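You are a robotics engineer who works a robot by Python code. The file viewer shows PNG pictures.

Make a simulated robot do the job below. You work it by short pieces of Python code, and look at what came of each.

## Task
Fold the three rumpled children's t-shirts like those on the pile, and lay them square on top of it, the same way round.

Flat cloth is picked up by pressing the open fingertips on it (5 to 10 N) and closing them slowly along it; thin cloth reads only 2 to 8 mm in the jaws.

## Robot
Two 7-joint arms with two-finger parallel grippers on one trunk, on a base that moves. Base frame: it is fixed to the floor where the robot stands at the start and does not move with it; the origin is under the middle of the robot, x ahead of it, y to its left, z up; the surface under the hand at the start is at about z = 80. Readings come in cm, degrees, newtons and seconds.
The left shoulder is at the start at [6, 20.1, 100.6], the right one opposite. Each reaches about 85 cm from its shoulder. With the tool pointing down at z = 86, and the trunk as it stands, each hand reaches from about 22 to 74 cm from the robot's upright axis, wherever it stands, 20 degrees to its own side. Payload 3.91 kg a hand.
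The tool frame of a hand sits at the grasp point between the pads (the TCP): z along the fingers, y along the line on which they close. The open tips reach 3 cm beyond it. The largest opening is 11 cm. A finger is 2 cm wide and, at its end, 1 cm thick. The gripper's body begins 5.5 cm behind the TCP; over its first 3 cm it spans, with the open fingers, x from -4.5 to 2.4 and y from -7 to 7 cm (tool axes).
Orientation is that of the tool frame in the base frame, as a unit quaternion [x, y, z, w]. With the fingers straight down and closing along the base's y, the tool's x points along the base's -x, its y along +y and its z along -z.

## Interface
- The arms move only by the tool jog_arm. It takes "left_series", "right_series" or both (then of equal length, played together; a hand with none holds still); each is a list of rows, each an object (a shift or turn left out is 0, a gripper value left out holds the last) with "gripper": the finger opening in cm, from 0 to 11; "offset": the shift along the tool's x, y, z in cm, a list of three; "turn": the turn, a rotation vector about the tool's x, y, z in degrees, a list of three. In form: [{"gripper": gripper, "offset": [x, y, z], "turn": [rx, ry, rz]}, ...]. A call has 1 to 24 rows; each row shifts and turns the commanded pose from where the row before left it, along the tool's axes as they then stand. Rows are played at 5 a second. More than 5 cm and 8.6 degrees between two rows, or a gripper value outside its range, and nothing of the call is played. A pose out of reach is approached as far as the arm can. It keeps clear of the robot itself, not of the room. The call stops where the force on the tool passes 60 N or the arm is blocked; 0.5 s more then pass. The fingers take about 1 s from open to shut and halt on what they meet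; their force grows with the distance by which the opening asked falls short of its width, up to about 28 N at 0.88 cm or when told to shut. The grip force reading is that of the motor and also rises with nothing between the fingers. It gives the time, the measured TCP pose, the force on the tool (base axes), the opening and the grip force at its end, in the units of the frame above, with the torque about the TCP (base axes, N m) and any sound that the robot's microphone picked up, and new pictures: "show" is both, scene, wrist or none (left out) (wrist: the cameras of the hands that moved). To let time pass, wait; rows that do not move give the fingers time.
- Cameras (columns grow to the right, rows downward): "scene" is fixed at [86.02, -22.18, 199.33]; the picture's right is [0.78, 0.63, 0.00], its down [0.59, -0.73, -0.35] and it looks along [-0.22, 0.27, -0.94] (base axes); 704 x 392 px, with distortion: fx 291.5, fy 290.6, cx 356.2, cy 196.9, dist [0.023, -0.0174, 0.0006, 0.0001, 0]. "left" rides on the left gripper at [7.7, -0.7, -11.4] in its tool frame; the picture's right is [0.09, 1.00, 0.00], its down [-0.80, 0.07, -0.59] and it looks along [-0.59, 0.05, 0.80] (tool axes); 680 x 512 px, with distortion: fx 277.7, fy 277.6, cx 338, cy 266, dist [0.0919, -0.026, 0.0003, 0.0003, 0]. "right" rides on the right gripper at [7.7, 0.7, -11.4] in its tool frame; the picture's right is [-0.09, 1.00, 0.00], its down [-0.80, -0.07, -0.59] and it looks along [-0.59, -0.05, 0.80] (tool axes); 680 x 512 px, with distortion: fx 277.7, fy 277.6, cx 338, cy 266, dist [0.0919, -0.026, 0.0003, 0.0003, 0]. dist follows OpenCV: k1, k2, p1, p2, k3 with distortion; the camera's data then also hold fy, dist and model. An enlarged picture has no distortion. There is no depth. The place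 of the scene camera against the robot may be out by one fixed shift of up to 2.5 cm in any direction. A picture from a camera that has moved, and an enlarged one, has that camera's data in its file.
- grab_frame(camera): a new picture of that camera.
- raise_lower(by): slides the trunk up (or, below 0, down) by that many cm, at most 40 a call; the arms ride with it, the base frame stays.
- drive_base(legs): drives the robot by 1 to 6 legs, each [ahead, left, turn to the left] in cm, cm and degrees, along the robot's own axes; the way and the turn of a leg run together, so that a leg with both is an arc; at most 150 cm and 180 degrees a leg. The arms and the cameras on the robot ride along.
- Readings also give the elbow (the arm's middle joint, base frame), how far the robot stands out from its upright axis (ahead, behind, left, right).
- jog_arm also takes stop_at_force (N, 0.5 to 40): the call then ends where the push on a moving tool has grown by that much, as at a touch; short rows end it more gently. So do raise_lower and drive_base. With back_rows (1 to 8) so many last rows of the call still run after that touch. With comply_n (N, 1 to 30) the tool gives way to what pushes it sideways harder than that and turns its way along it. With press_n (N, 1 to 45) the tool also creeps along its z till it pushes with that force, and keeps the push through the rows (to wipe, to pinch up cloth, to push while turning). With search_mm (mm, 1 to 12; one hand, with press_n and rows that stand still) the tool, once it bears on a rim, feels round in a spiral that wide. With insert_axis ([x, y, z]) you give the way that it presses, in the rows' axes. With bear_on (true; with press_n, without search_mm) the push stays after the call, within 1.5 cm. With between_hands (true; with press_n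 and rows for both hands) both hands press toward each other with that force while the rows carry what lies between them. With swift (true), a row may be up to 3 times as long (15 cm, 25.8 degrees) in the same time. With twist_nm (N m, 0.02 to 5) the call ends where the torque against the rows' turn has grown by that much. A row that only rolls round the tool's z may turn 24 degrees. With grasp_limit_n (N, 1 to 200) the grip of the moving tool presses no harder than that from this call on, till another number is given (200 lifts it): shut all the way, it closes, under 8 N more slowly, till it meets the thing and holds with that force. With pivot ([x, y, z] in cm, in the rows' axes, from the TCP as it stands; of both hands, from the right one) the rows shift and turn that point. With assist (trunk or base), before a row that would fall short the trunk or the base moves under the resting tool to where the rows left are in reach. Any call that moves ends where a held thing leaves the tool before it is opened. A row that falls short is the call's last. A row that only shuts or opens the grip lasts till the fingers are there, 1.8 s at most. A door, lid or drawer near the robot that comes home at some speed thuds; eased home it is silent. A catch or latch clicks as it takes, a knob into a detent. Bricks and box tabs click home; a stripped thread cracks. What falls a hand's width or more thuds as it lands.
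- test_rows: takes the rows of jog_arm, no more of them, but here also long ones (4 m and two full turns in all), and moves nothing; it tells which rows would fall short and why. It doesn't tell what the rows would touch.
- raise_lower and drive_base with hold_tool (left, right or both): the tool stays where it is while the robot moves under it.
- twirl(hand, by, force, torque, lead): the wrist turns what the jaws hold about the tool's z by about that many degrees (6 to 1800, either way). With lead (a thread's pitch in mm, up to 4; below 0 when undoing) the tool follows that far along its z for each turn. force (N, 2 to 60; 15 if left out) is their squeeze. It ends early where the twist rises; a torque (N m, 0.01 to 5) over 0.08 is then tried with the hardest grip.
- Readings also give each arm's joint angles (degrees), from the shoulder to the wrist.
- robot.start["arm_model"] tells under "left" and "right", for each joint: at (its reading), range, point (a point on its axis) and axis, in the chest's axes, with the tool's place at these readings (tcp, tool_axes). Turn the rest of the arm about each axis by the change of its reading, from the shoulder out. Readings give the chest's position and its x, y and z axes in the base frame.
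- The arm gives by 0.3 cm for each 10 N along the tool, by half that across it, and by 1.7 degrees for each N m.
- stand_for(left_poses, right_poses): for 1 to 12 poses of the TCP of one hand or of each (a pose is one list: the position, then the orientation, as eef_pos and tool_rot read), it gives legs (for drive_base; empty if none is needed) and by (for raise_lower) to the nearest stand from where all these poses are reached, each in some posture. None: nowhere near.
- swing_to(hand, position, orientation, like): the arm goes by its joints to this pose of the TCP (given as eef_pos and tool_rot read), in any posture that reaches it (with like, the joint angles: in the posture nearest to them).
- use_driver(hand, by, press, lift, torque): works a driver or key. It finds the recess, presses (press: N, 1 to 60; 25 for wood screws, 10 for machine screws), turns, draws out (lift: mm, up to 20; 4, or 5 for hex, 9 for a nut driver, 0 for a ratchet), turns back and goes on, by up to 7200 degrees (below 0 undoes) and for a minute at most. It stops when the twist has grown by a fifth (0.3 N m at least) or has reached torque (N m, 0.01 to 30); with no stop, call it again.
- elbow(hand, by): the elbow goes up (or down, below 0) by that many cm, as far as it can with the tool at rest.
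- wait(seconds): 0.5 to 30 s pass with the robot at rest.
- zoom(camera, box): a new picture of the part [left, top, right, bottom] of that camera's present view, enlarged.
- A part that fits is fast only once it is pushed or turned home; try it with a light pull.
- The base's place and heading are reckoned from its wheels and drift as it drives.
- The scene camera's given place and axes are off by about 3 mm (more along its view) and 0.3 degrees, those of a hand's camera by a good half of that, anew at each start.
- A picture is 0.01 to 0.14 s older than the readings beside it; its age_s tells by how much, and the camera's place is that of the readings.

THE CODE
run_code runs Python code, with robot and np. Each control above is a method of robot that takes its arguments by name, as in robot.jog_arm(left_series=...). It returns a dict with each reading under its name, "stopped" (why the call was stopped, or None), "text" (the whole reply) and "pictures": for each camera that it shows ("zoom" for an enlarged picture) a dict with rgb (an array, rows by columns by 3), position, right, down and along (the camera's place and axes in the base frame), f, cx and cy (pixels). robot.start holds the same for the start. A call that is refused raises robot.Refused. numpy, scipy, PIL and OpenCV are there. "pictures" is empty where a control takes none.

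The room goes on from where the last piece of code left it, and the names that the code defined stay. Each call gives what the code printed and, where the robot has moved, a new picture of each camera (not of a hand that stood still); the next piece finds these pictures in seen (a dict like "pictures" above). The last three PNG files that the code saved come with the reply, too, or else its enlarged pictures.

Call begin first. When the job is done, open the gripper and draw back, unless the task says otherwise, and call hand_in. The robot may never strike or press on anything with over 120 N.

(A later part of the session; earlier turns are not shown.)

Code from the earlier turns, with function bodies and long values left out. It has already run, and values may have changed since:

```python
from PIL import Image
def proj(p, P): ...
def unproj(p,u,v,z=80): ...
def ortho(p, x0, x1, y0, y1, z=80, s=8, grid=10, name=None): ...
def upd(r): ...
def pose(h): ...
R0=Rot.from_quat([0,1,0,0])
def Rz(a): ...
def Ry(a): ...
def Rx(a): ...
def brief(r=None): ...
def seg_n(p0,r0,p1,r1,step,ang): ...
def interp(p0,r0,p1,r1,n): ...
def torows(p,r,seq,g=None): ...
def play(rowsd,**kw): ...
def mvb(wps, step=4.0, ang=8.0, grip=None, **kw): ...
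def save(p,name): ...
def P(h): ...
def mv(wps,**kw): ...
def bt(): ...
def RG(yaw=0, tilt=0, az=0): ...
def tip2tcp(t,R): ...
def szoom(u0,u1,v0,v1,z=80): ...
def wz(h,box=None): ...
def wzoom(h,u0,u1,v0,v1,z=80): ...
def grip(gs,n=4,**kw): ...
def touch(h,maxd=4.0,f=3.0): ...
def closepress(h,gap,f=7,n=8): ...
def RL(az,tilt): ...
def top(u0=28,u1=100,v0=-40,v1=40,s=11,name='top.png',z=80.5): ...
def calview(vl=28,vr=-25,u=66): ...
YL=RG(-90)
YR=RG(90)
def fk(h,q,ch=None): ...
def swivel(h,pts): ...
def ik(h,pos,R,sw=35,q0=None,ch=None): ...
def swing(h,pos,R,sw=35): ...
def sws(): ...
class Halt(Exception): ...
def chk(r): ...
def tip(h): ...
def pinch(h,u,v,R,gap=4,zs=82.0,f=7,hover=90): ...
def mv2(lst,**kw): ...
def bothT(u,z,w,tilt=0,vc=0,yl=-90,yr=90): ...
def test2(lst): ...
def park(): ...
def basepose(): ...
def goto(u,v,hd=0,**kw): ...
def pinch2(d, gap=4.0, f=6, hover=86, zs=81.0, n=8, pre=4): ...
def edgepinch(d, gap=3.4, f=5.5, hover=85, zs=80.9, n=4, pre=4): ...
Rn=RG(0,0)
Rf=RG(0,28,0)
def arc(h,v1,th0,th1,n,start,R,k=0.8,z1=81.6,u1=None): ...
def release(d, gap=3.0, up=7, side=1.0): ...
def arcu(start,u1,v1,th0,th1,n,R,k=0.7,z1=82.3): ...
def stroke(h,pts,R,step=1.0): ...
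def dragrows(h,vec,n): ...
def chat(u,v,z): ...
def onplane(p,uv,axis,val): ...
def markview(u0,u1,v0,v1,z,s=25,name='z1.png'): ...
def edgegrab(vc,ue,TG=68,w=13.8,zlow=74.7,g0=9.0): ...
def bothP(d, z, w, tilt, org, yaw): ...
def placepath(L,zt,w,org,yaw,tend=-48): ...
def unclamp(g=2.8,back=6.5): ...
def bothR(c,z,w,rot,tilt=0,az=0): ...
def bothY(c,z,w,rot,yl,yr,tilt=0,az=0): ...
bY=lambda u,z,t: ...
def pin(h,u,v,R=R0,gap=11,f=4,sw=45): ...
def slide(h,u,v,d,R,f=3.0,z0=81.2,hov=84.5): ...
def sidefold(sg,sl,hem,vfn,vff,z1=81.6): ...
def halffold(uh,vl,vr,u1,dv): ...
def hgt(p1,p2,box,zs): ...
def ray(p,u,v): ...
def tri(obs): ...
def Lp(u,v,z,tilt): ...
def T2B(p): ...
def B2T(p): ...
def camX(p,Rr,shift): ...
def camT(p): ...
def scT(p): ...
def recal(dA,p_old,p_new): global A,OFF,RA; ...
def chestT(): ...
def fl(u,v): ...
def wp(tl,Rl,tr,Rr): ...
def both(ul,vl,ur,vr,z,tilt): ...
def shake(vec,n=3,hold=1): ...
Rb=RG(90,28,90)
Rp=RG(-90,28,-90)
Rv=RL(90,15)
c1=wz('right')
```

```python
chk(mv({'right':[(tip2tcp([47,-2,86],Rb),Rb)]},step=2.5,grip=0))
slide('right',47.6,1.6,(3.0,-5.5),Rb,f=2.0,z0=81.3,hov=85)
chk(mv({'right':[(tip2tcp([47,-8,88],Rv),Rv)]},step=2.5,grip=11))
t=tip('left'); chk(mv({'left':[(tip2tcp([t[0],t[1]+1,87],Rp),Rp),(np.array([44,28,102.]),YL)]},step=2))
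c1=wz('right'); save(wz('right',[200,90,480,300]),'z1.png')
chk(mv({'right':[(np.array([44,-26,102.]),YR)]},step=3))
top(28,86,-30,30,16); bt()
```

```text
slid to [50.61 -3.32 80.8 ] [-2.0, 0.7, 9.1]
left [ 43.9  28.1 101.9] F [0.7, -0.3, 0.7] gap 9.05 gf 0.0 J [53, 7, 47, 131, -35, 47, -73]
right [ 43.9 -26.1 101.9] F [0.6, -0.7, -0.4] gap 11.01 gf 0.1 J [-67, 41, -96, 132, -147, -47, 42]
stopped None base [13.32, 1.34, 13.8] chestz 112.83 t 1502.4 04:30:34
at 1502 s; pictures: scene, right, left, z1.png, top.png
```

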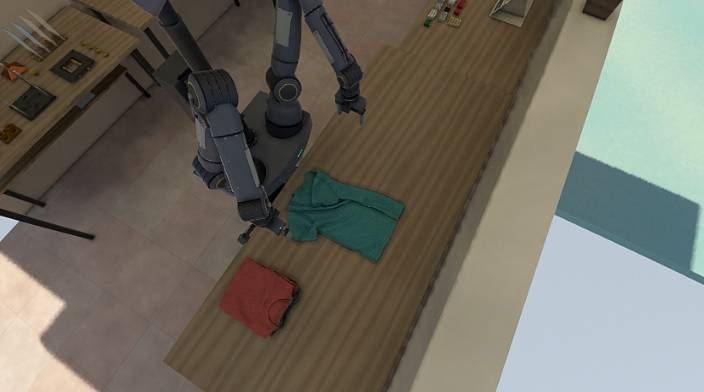

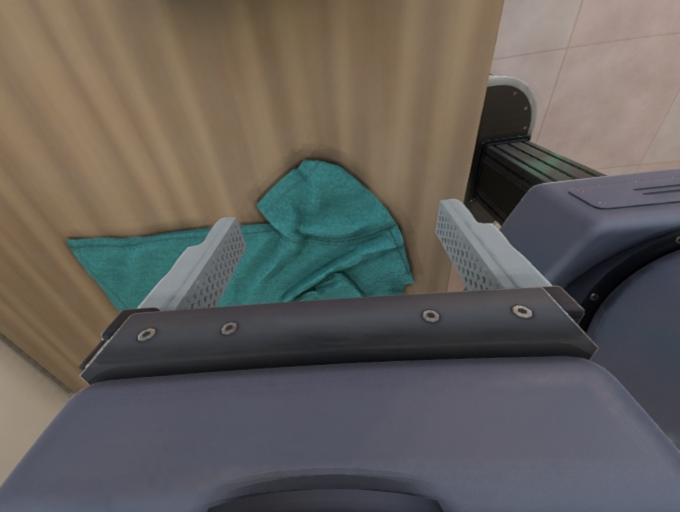

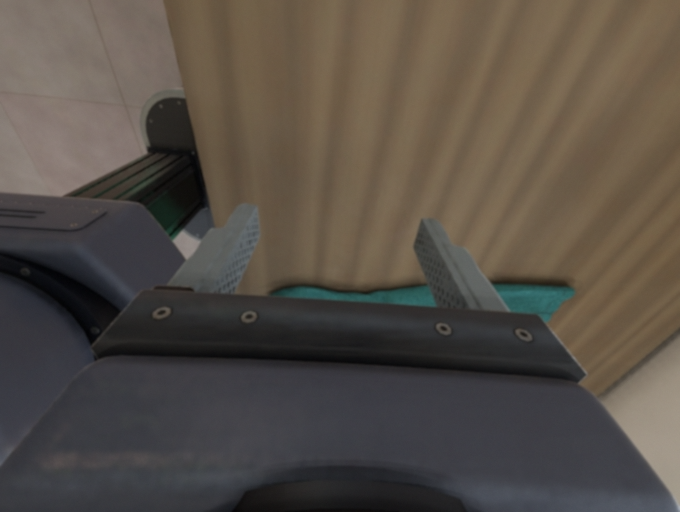

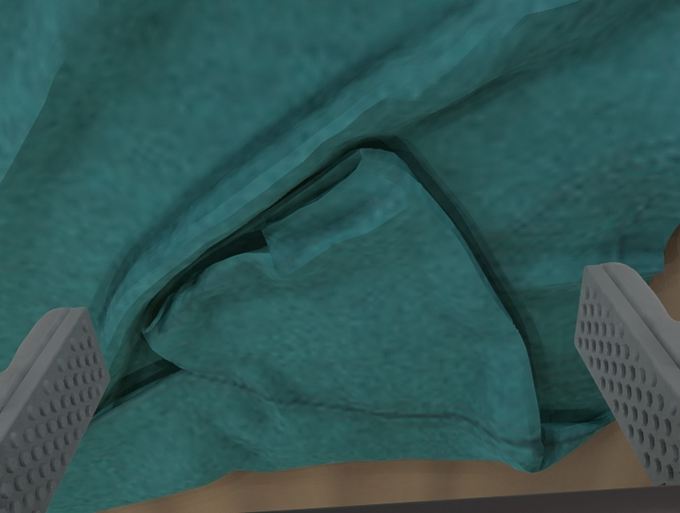

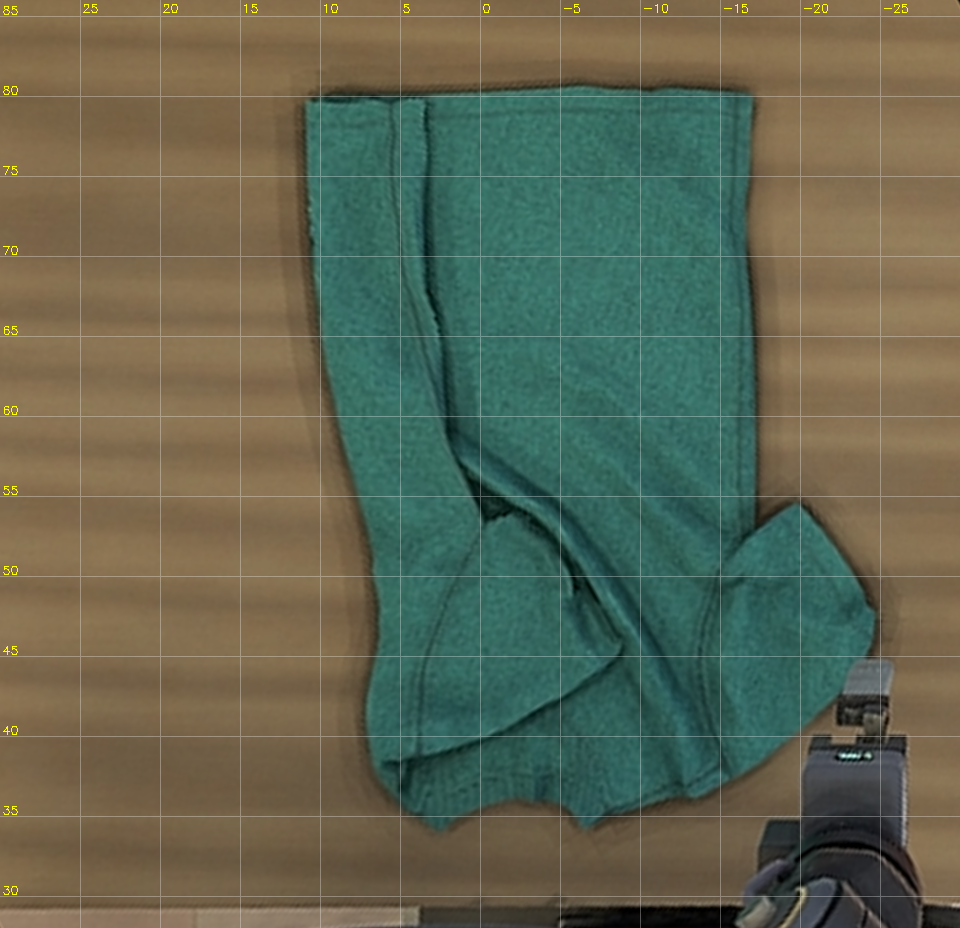

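```python
pin('right',46,-18,YR,gap=9,f=7,sw=35)
swing('left',tip2tcp([46,3.5,90],YL),YL,40)
chk(mv({'left':[(tip2tcp([46.5,3.3,81.6],YL),YL)]},grip=10,step=2))
r=play({'left':[{'offset':[0,0,0]}]*6+dragrows('left',[-1.7,3.3,0],8)},press_n=3); print(tip('left'),r['left_ft_force'],r['right_ft_force'])
t=tip('left'); chk(mv({'left':[(tip2tcp([t[0],t[1],87],YL),YL),(np.array([44,28,102.]),YL)]},step=2))
t=tip('right'); chk(mv({'right':[(tip2tcp([t[0],t[1],87],YR),YR),(np.array([44,-28,102.]),YR)]},step=2))
top(28,86,-30,30,16); bt()
```

```text
pin [ 45.95 -17.82  80.05] [1.1, 0.6, 5.4]
[45.05780073  6.56891023 80.70003003] [0.5, 0.0, 1.3] [0.3, -0.2, 6.7]
left [ 44.1  28.  101.9] F [-0.3, -0.3, -0.2] gap 10.06 gf 0.1 J [37, 6, 30, 130, -32, 47, -75]
right [ 43.9 -28.2 101.9] F [-0.3, 0.1, 0.3] gap 8.99 gf 0.0 J [42, 4, 31, 131, -31, 46, -78]
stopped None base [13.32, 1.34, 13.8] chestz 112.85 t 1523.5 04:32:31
at 1523 s; pictures: scene, right, left, top.png
```

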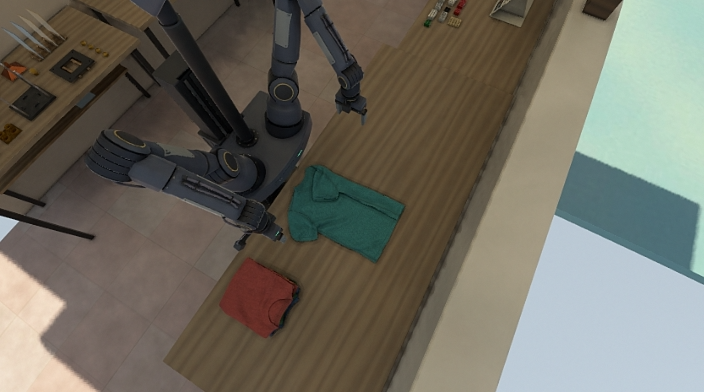

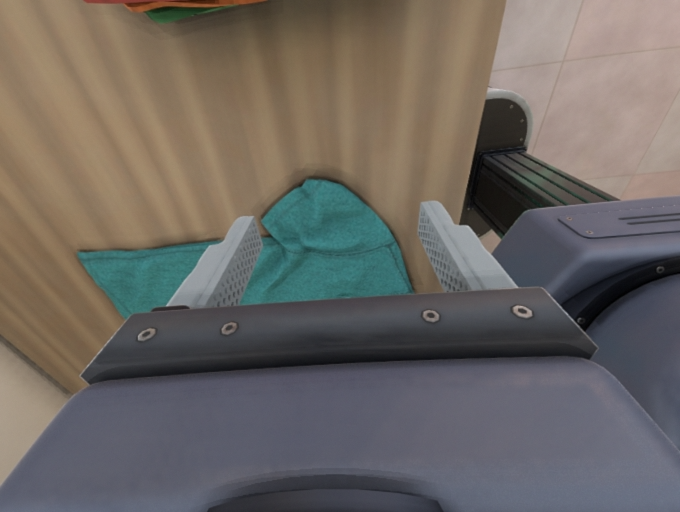

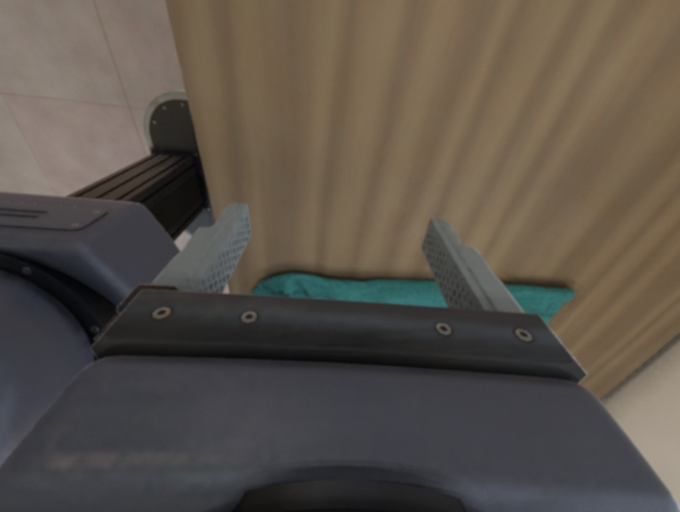

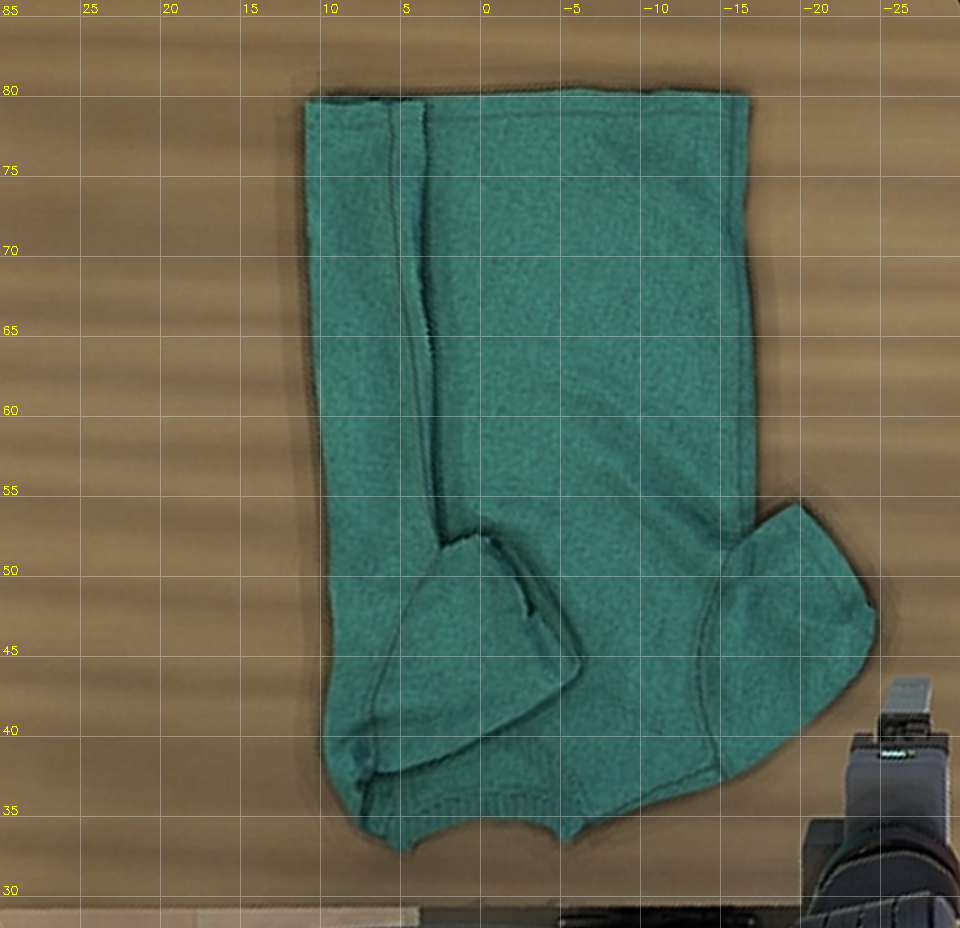

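```python
swing('right',tip2tcp([46.5,-23,93],Rn),Rn,45)
swing('left',tip2tcp([78,-15,92],Rf),Rf,45)
grip({'left':8,'right':8},3)
pl,pr=wz('left'),wz('right')
a=ortho(pr,36,58,-32,-10,z=80.5,s=26,grid=2); b=ortho(pl,66,88,-28,-6,z=80.5,s=26,grid=2)
Image.fromarray(np.hstack([a,b])).save('z1.png'); bt()
```

```text
left [ 76.7 -15.1  94.6] F [0.1, 0.0, 0.5] gap 8.02 gf 0.0 J [-26, 81, 25, 49, -72, 57, 66]
right [ 46.5 -23.2  96.1] F [-0.6, -0.1, 0.5] gap 8.01 gf 0.0 J [48, 29, 51, 132, -62, 49, 50]
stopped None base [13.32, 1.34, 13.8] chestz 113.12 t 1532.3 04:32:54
at 1532 s; pictures: scene, right, left, z1.png
```

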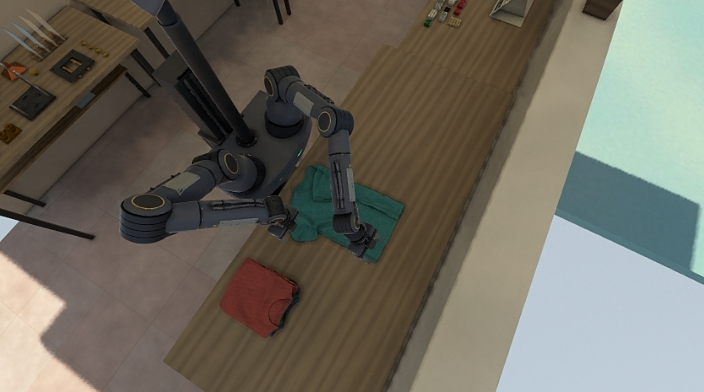

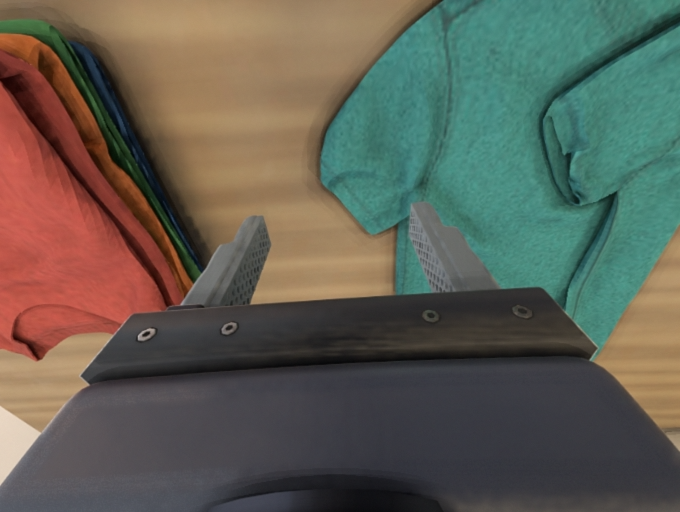

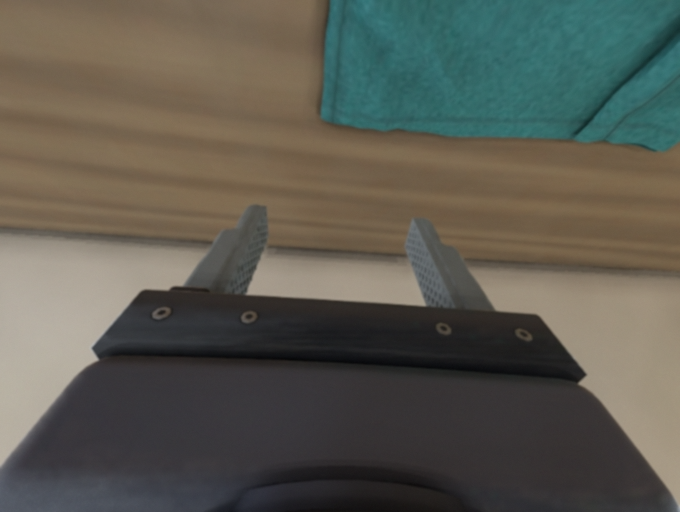

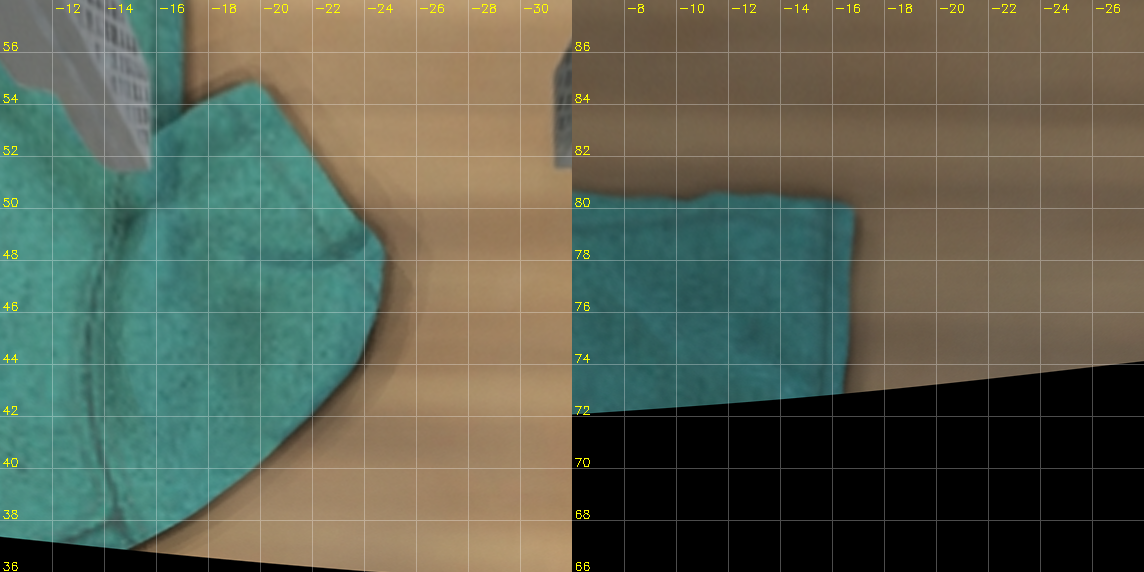

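```python
sidefold(-1,(46.3,-21.7),(78.3,-14.2),-9.7,-8.5,z1=82.0)
top(28,86,-24,24,18); bt()
```

```text
right tip [ 46.28 -22.08  80.4 ] gap 0.27 gf 28.0 F [0.3, -1.2, 6.6]
left tip [ 78.67 -14.59  80.6 ] gap 0.31 gf 27.8 F [-0.2, -0.8, 6.1]
left [77.3 -8.7 88.5] F [-0.7, 0.8, 0.0] gap 0.31 gf 28.0 J [-20, 79, 17, 60, -74, 45, 72]
right [ 46.3 -10.   93.4] F [-0.5, -0.1, 0.5] gap 0.26 gf 28.0 J [20, 47, 47, 129, -72, 55, 83]
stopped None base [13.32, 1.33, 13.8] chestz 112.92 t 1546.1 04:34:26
left [ 47.9  32.1 101.8] F [0.5, 0.0, -0.8] gap 3.03 gf 0.0 J [37, 11, 25, 121, -32, 49, 8]
right [ 43.9 -30.1 102.1] F [-0.6, -0.7, -0.4] gap 2.97 gf 0.0 J [90, 14, 82, 130, -44, 54, 21]
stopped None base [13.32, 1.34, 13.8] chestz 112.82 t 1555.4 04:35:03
at 1555 s; pictures: scene, right, left, top.png
```

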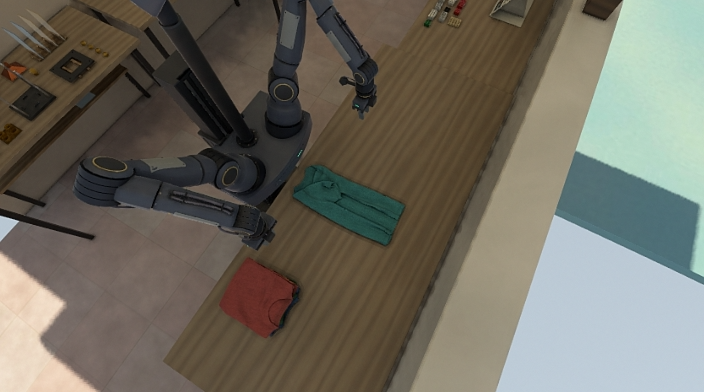

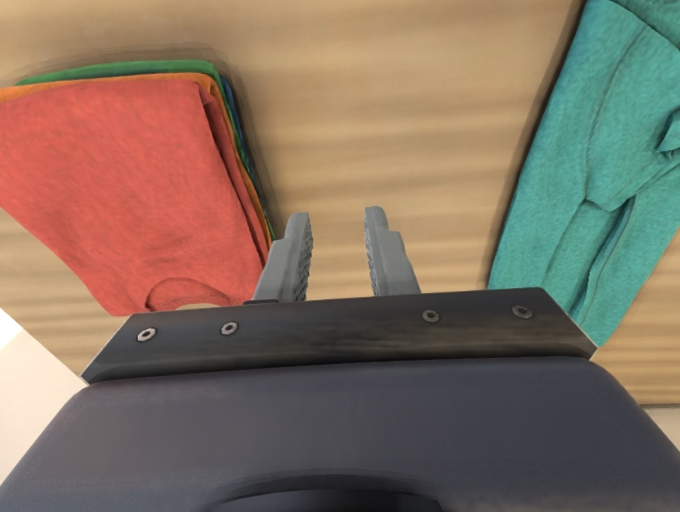

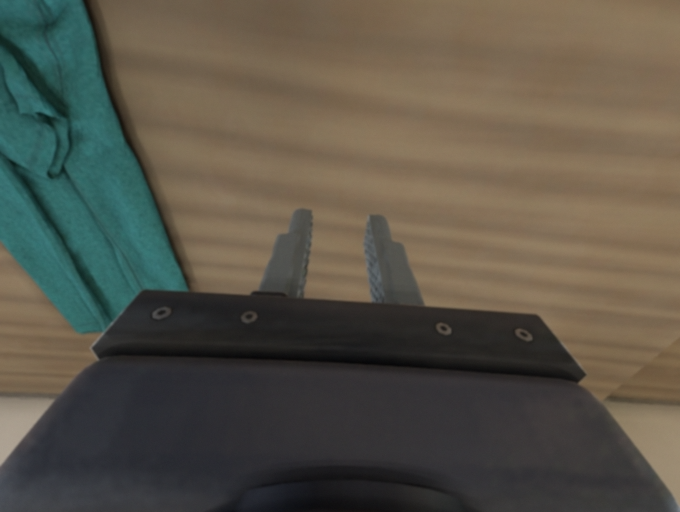

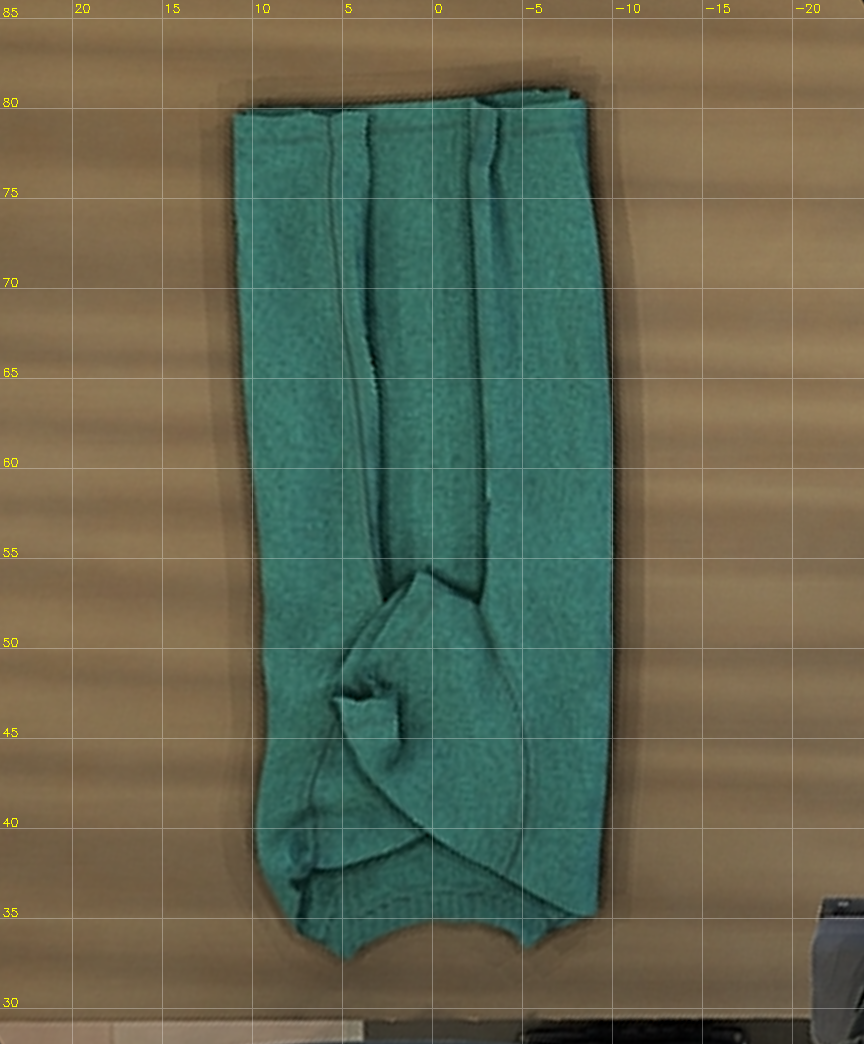

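```python
Rb=RG(-90,20,-90)
swing('left',tip2tcp([46,0,90],Rb),Rb,45)
chk(mv({'left':[(tip2tcp([46.3,-0.5,85],Rb),Rb)]},step=2,grip=0))
stroke('left',[(46.3,-0.5,82.4),(46,3,82.3),(45.5,6,82.1),(45,9.5,81.9),(45,11,85)],Rb,0.7)
Rv=RL(-90,15)
chk(mv({'left':[(tip2tcp([42,12,88],Rv),Rv)]},step=2.5,grip=11))
c1=wz('left'); save(wz('left',[200,90,480,300]),'z1.png')
chk(mv({'left':[(np.array([44,28,102.]),YL)]},step=3))
top(28,58,-15,15,26,z=81.3)
```

```text
at 1568 s; pictures: scene, left, z1.png, top.png
```

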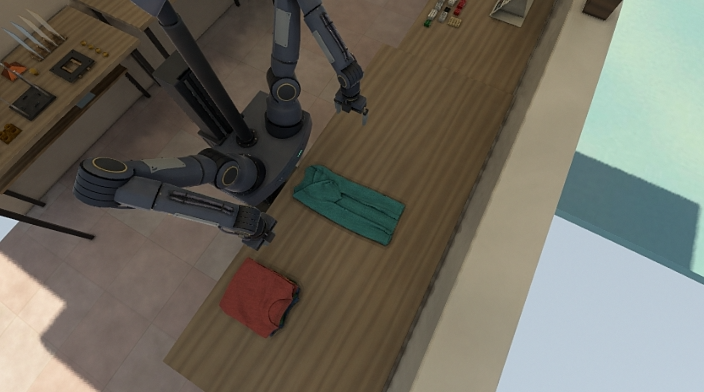

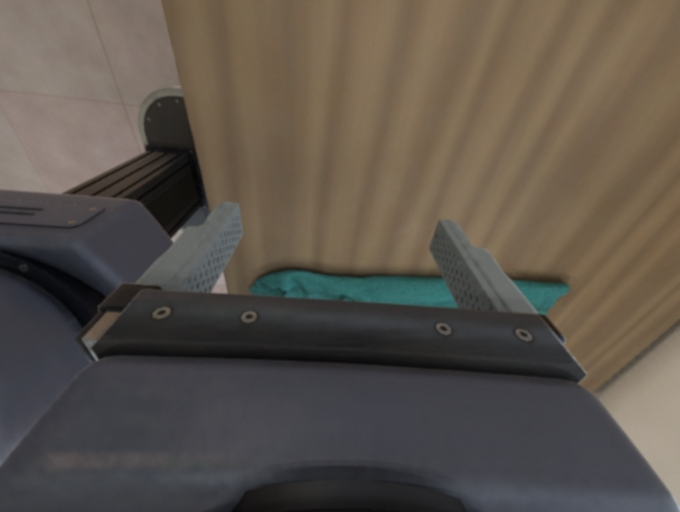

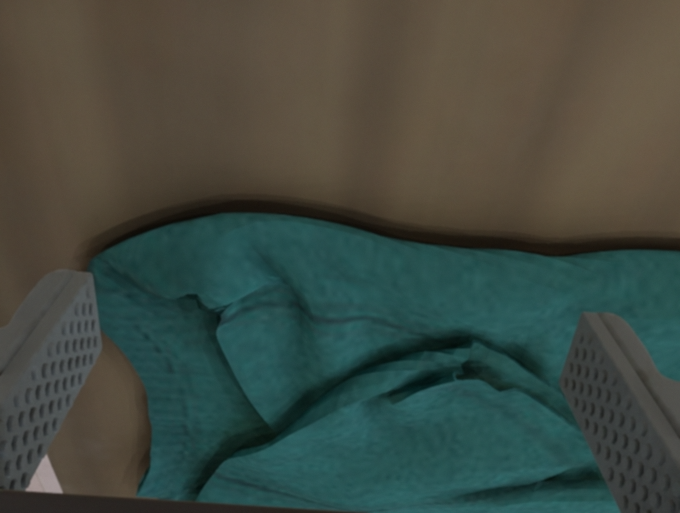

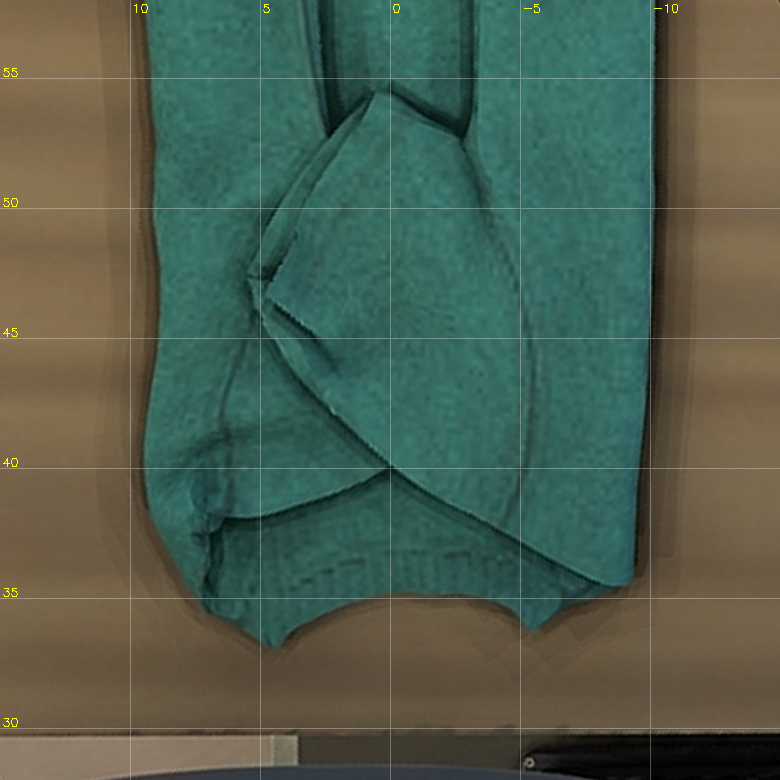

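```python
Rb=RG(-90,10,-90)
chk(mv({'left':[(tip2tcp([42,6,86],Rb),Rb)]},step=3,grip=0))
stroke('left',[(41,6.0,81.7),(38.5,7.0,81.3),(36.3,8.3,81.1),(35.3,9.3,81.3),(35,10,85)],Rb,0.6)
chk(mv({'left':[(np.array([44,28,102.]),YL)]},step=3,grip=6))
top(28,86,-24,24,18,z=81)
```

```text
off target left 4.69 0.3
at 1576 s; pictures: scene, left, top.png
```

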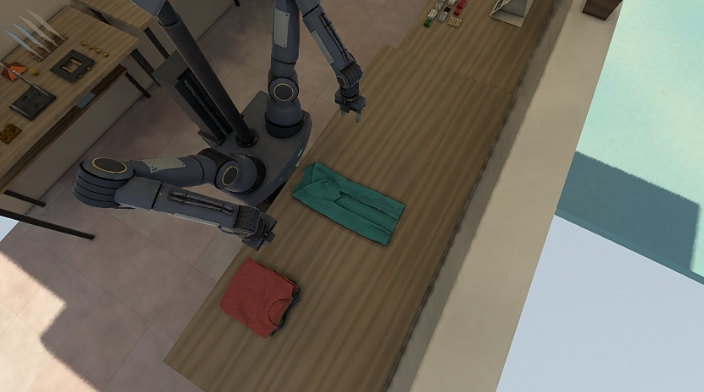

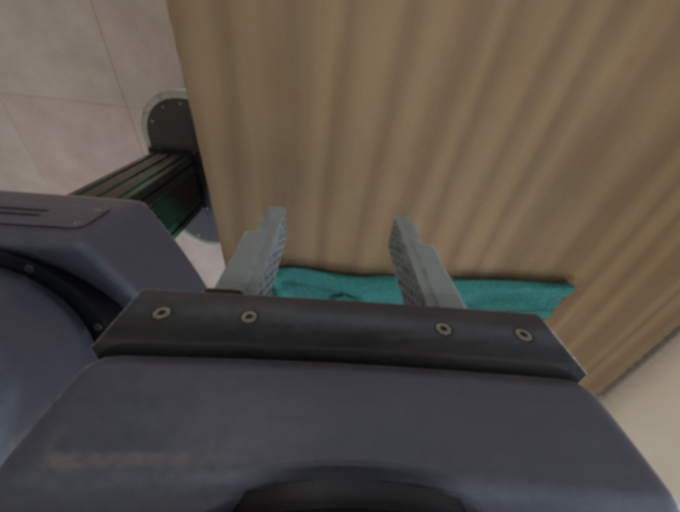

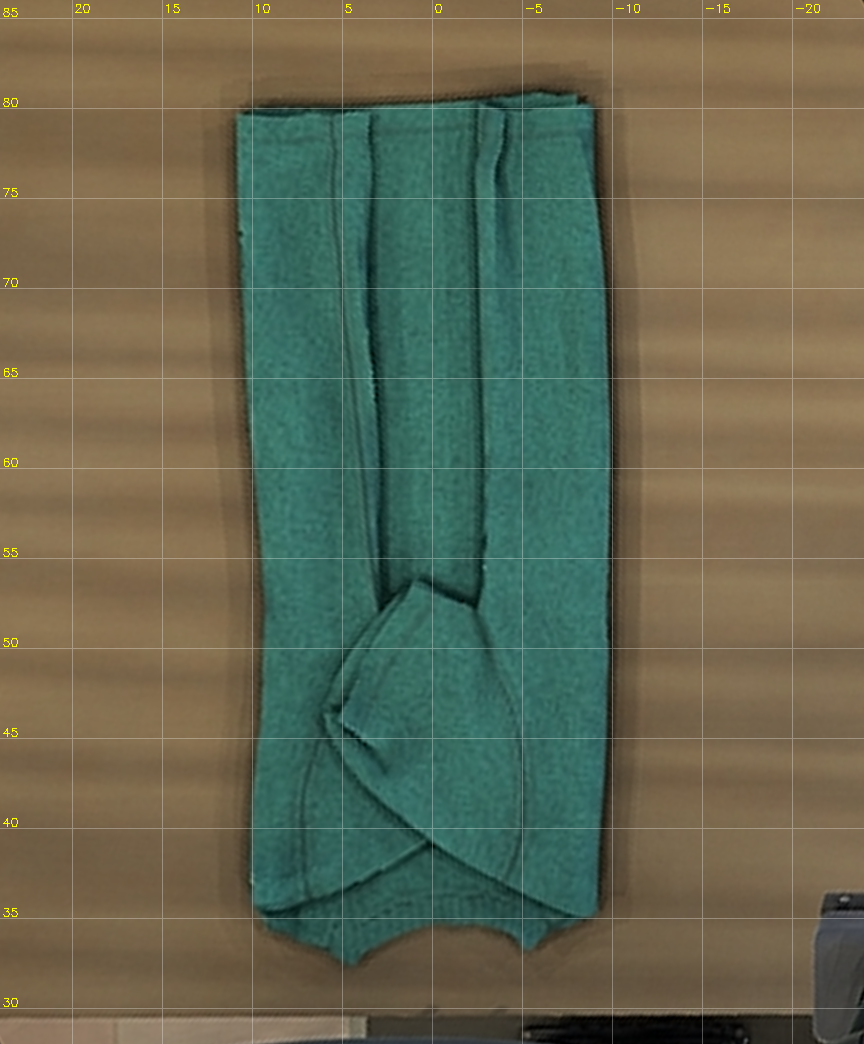

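```python
swing('left',tip2tcp([76,12,90],YL),YL,35); swing('right',tip2tcp([76,-12,90],YR),YR,35)
halffold(77.2,8.1,-5.9,37.9,-0.6)
top(28,66,-19,19,20,z=82)
```

```text
left tip [77.45  7.89 80.44] gap 0.43 gf 6.7 F [2.2, 0.9, 6.1]
right tip [77.41 -5.73 80.4 ] gap 0.45 gf 27.8 F [1.1, 1.1, 4.5]
left [63.   7.8 96.3] F [0.9, 0.1, 1.0] gap 0.42 gf 6.2 J [-7, 49, 15, 92, -38, 54, -46]
right [63.2 -6.1 96.2] F [0.0, 0.5, -0.4] gap 0.47 gf 28.0 J [-8, 49, 15, 91, -38, 54, -44]
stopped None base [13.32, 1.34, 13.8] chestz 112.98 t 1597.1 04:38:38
base [2.81 0.09 0.5 ]
every row is in reach
left [36.2  7.3 85.3] F [-0.1, -0.7, 0.5] gap 0.42 gf 6.8 J [-27, 62, 0, 137, -139, 48, 75]
right [36.3 -6.4 85.2] F [0.1, 0.2, 0.4] gap 0.43 gf 28.3 J [-27, 62, 0, 136, -138, 48, 76]
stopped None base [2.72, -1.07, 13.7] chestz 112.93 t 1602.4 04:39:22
at 1603 s; pictures: scene, right, left, top.png
```

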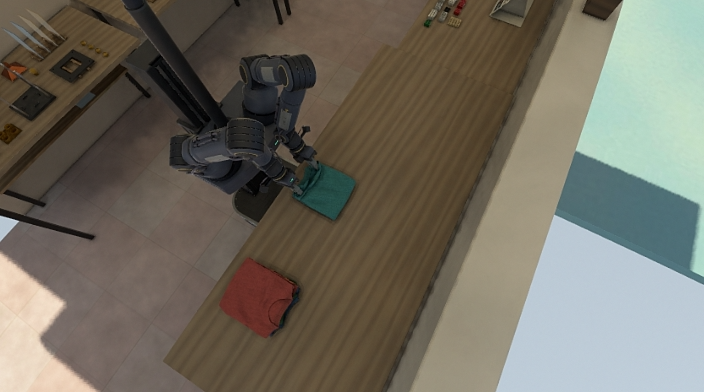

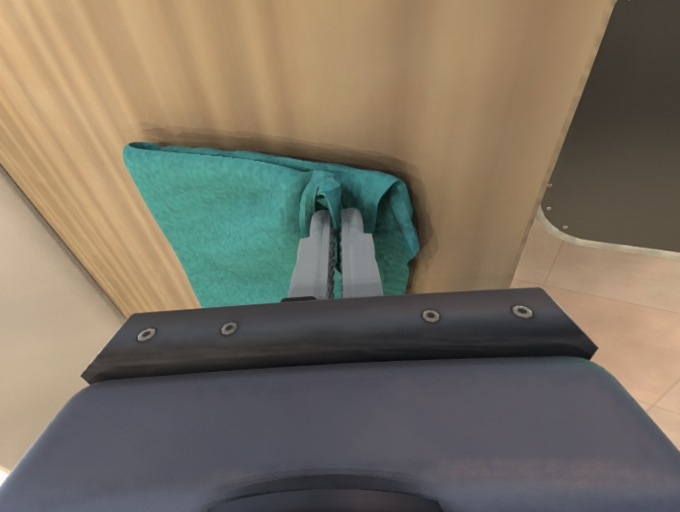

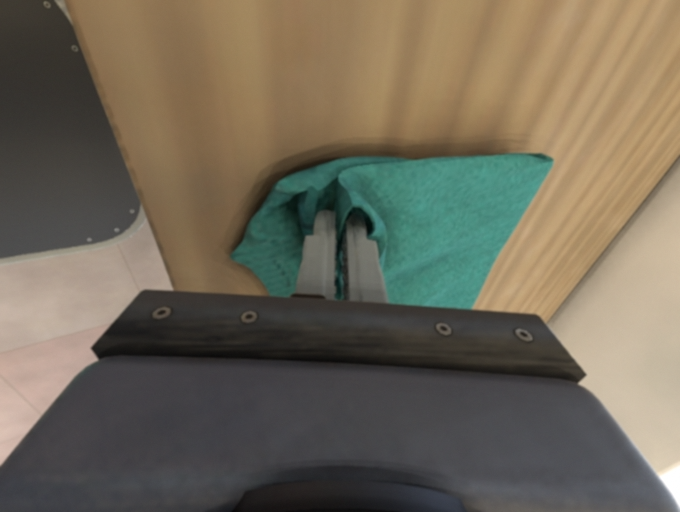

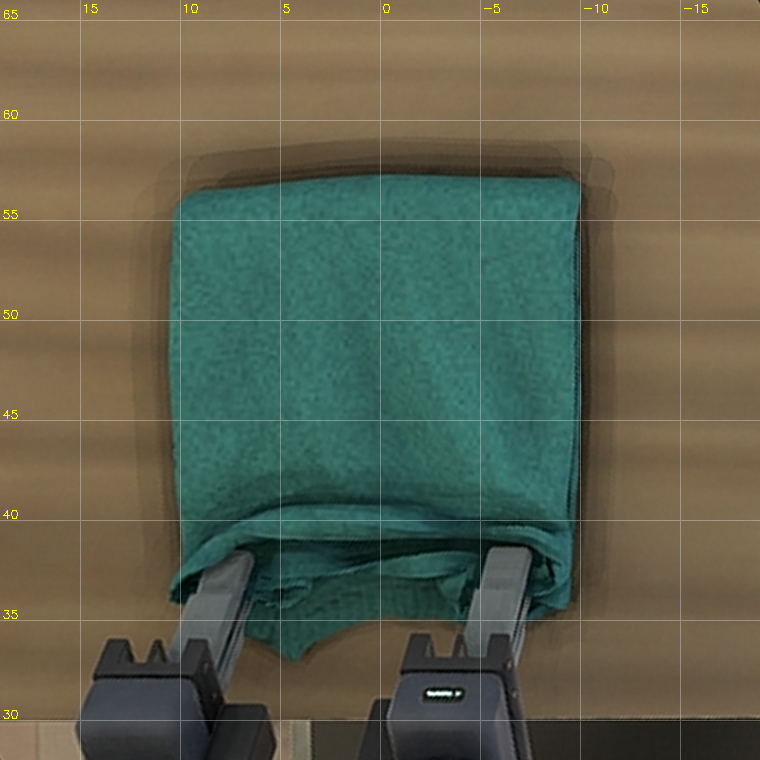

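```python
grip({'left':2.0,'right':2.0},4)
d={h:[(P(h)[0]+np.array([-2.5,0,0.5]),None),(P(h)[0]+np.array([-4.5,0,2.0]),None),(P(h)[0]+np.array([-4,0,8]),None)] for h in ('left','right')}
chk(mv(d,step=1.0))
swing('left',np.array([38,28,102.]),YL,35); swing('right',np.array([38,-26,102.]),YR,35)
top(28,64,-16,16,22,z=82); bt()
```

```text
left [ 38.   27.9 101.9] F [-0.3, 0.1, 0.1] gap 2.02 gf 0.1 J [46, 17, 45, 121, -41, 54, -66]
right [ 38.1 -25.9 102.1] F [-0.2, -0.3, -0.1] gap 2.01 gf 0.1 J [44, 16, 44, 122, -40, 54, -64]
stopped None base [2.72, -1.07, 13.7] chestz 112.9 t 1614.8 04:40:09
at 1615 s; pictures: scene, right, left, top.png
```

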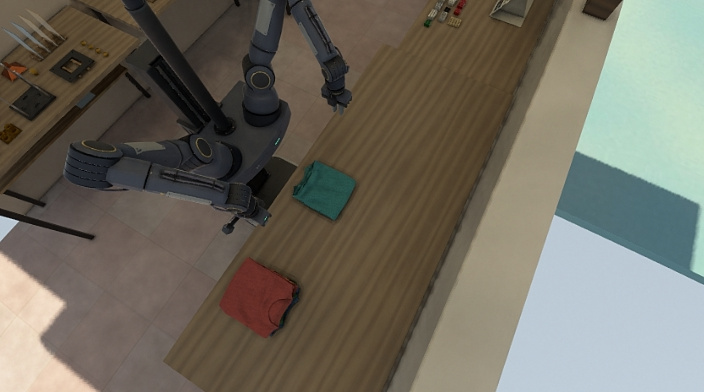

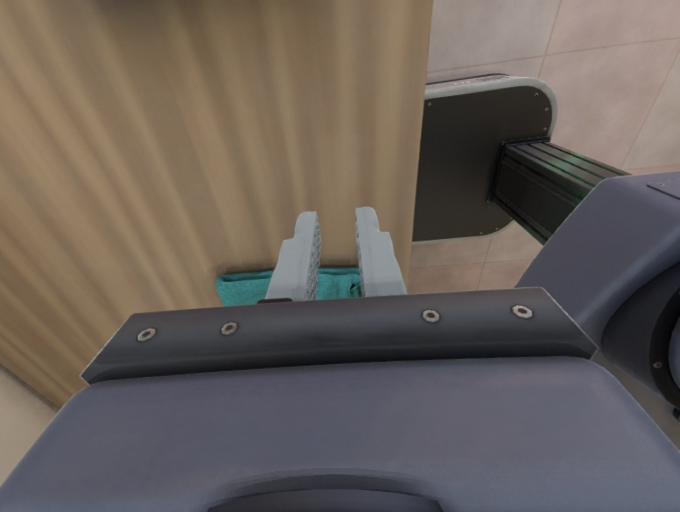

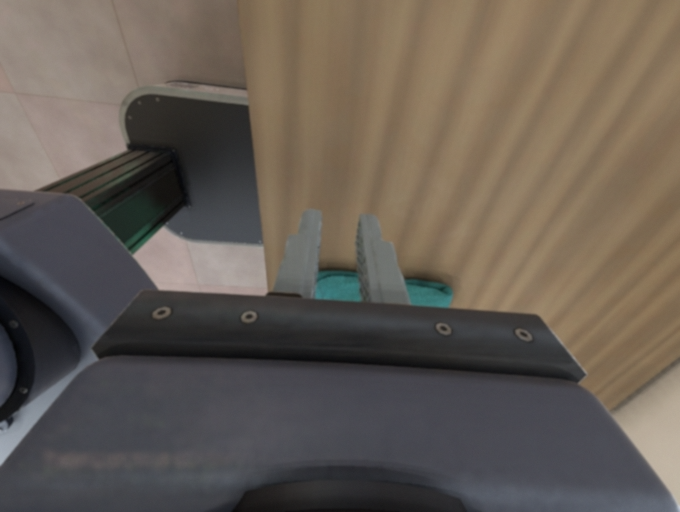

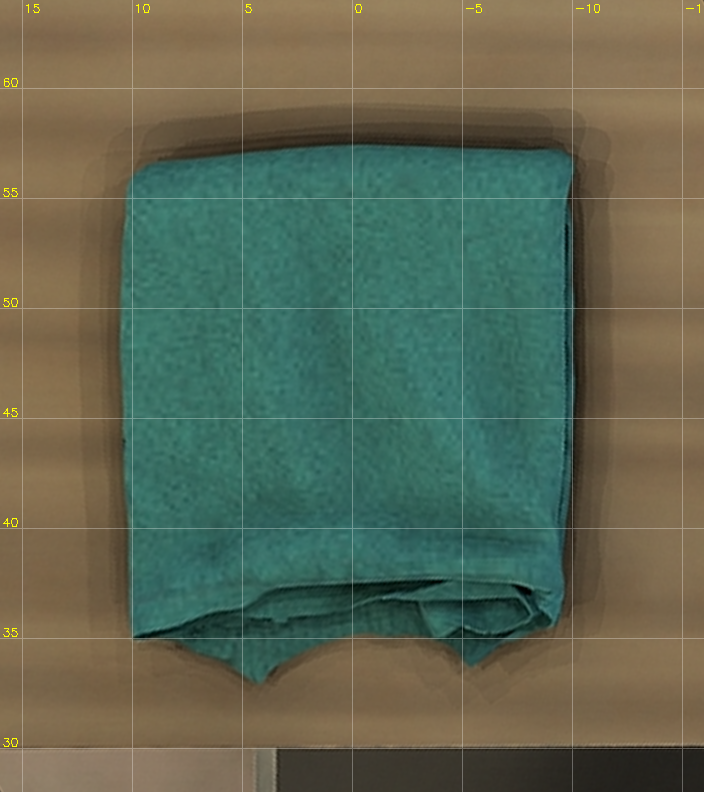

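```python
R=RL(90,10)
chk(mv({'right':[(tip2tcp([42,-5,87],R),R)]},grip=0,step=2.5))
stroke('right',[(41.5,-5,83.1),(39,-5,82.7),(36.5,-5,82.3),(34.8,-5,82.2),(34,-5,84),(35,-8,90)],R,0.8)
chk(mv({'right':[(np.array([38,-24,100.]),YR)]},step=3,grip=8))
top(28,64,-16,16,22,z=82); bt()
```

```text
left [ 38.   27.9 101.9] F [0.1, -0.3, -0.5] gap 2.02 gf 0.0 J [46, 17, 45, 121, -41, 54, -66]
right [ 37.8 -24.2  99.8] F [-0.6, -0.2, -0.3] gap 8.05 gf 0.1 J [40, 20, 42, 124, -45, 50, -56]
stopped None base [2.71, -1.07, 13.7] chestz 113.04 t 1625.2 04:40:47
at 1625 s; pictures: scene, right, top.png
```

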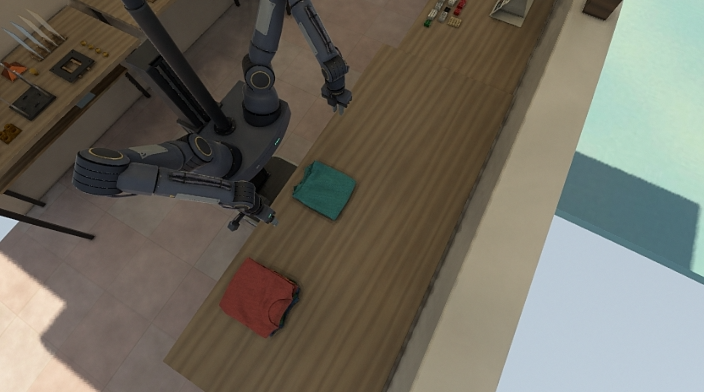

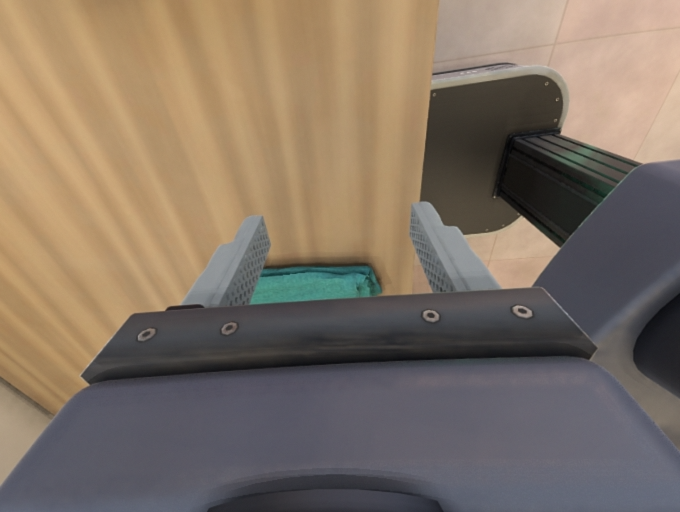

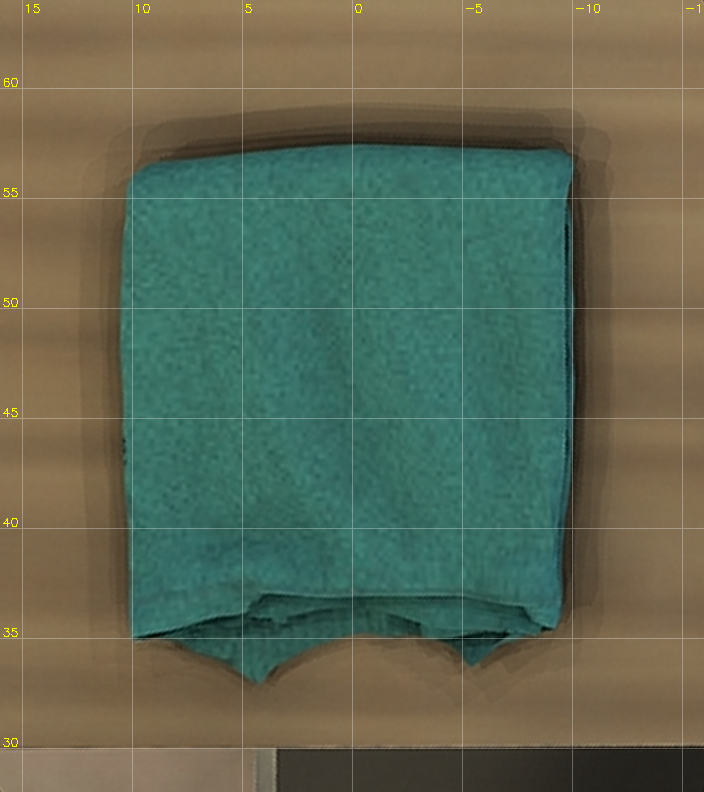

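```python
Ra=RG(1.0)
swing('right',tip2tcp([46.5,0.4,90],Ra),Ra,35)
chk(mv({'right':[(tip2tcp([46.5,0.4,83.2],Ra),Ra)]},grip=11,step=2))
r=touch('right',3.0,1.5); print(r['stopped'],tip('right'),r['right_ft_force'])
rows=dragrows('right',[-10.0,0,0],20)
rows=[dict(x,turn=[0,0,0.05]) for x in rows]
r=play({'right':[{'offset':[0,0,0]}]*3+rows},press_n=2); print(r['stopped'],tip('right'),r['right_ft_force'])
t=tip('right')
chk(mv({'right':[(tip2tcp([t[0],t[1],86],R0),R0),(tip2tcp([t[0]+2,t[1]-4,94],R0),R0)]},step=2))
swing('right',np.array([38,-24,102.]),YR,35)
grip({'left':7,'right':7},3)
top(20,56,-16,16,20,z=82); bt()
```

```text
stopped in row 7 (right hand): the force on the tool changed by as much as was asked; the commanded pose now lies on the row's line, as far along as the tool got [46.46086535  0.42767792 81.290006  ] [-0.3, 0.1, 1.5]
None [36.56593808  0.56146661 81.3       ] [0.8, 0.0, 2.7]
left [ 38.   28.  101.9] F [0.3, -0.2, 0.3] gap 6.96 gf 0.0 J [46, 17, 45, 121, -41, 54, -66]
right [ 38. -24. 102.] F [-0.7, 0.0, -0.2] gap 7.0 gf 0.0 J [40, 17, 44, 123, -41, 53, -59]
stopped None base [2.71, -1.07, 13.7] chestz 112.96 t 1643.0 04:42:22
at 1643 s; pictures: scene, right, left, top.png
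```

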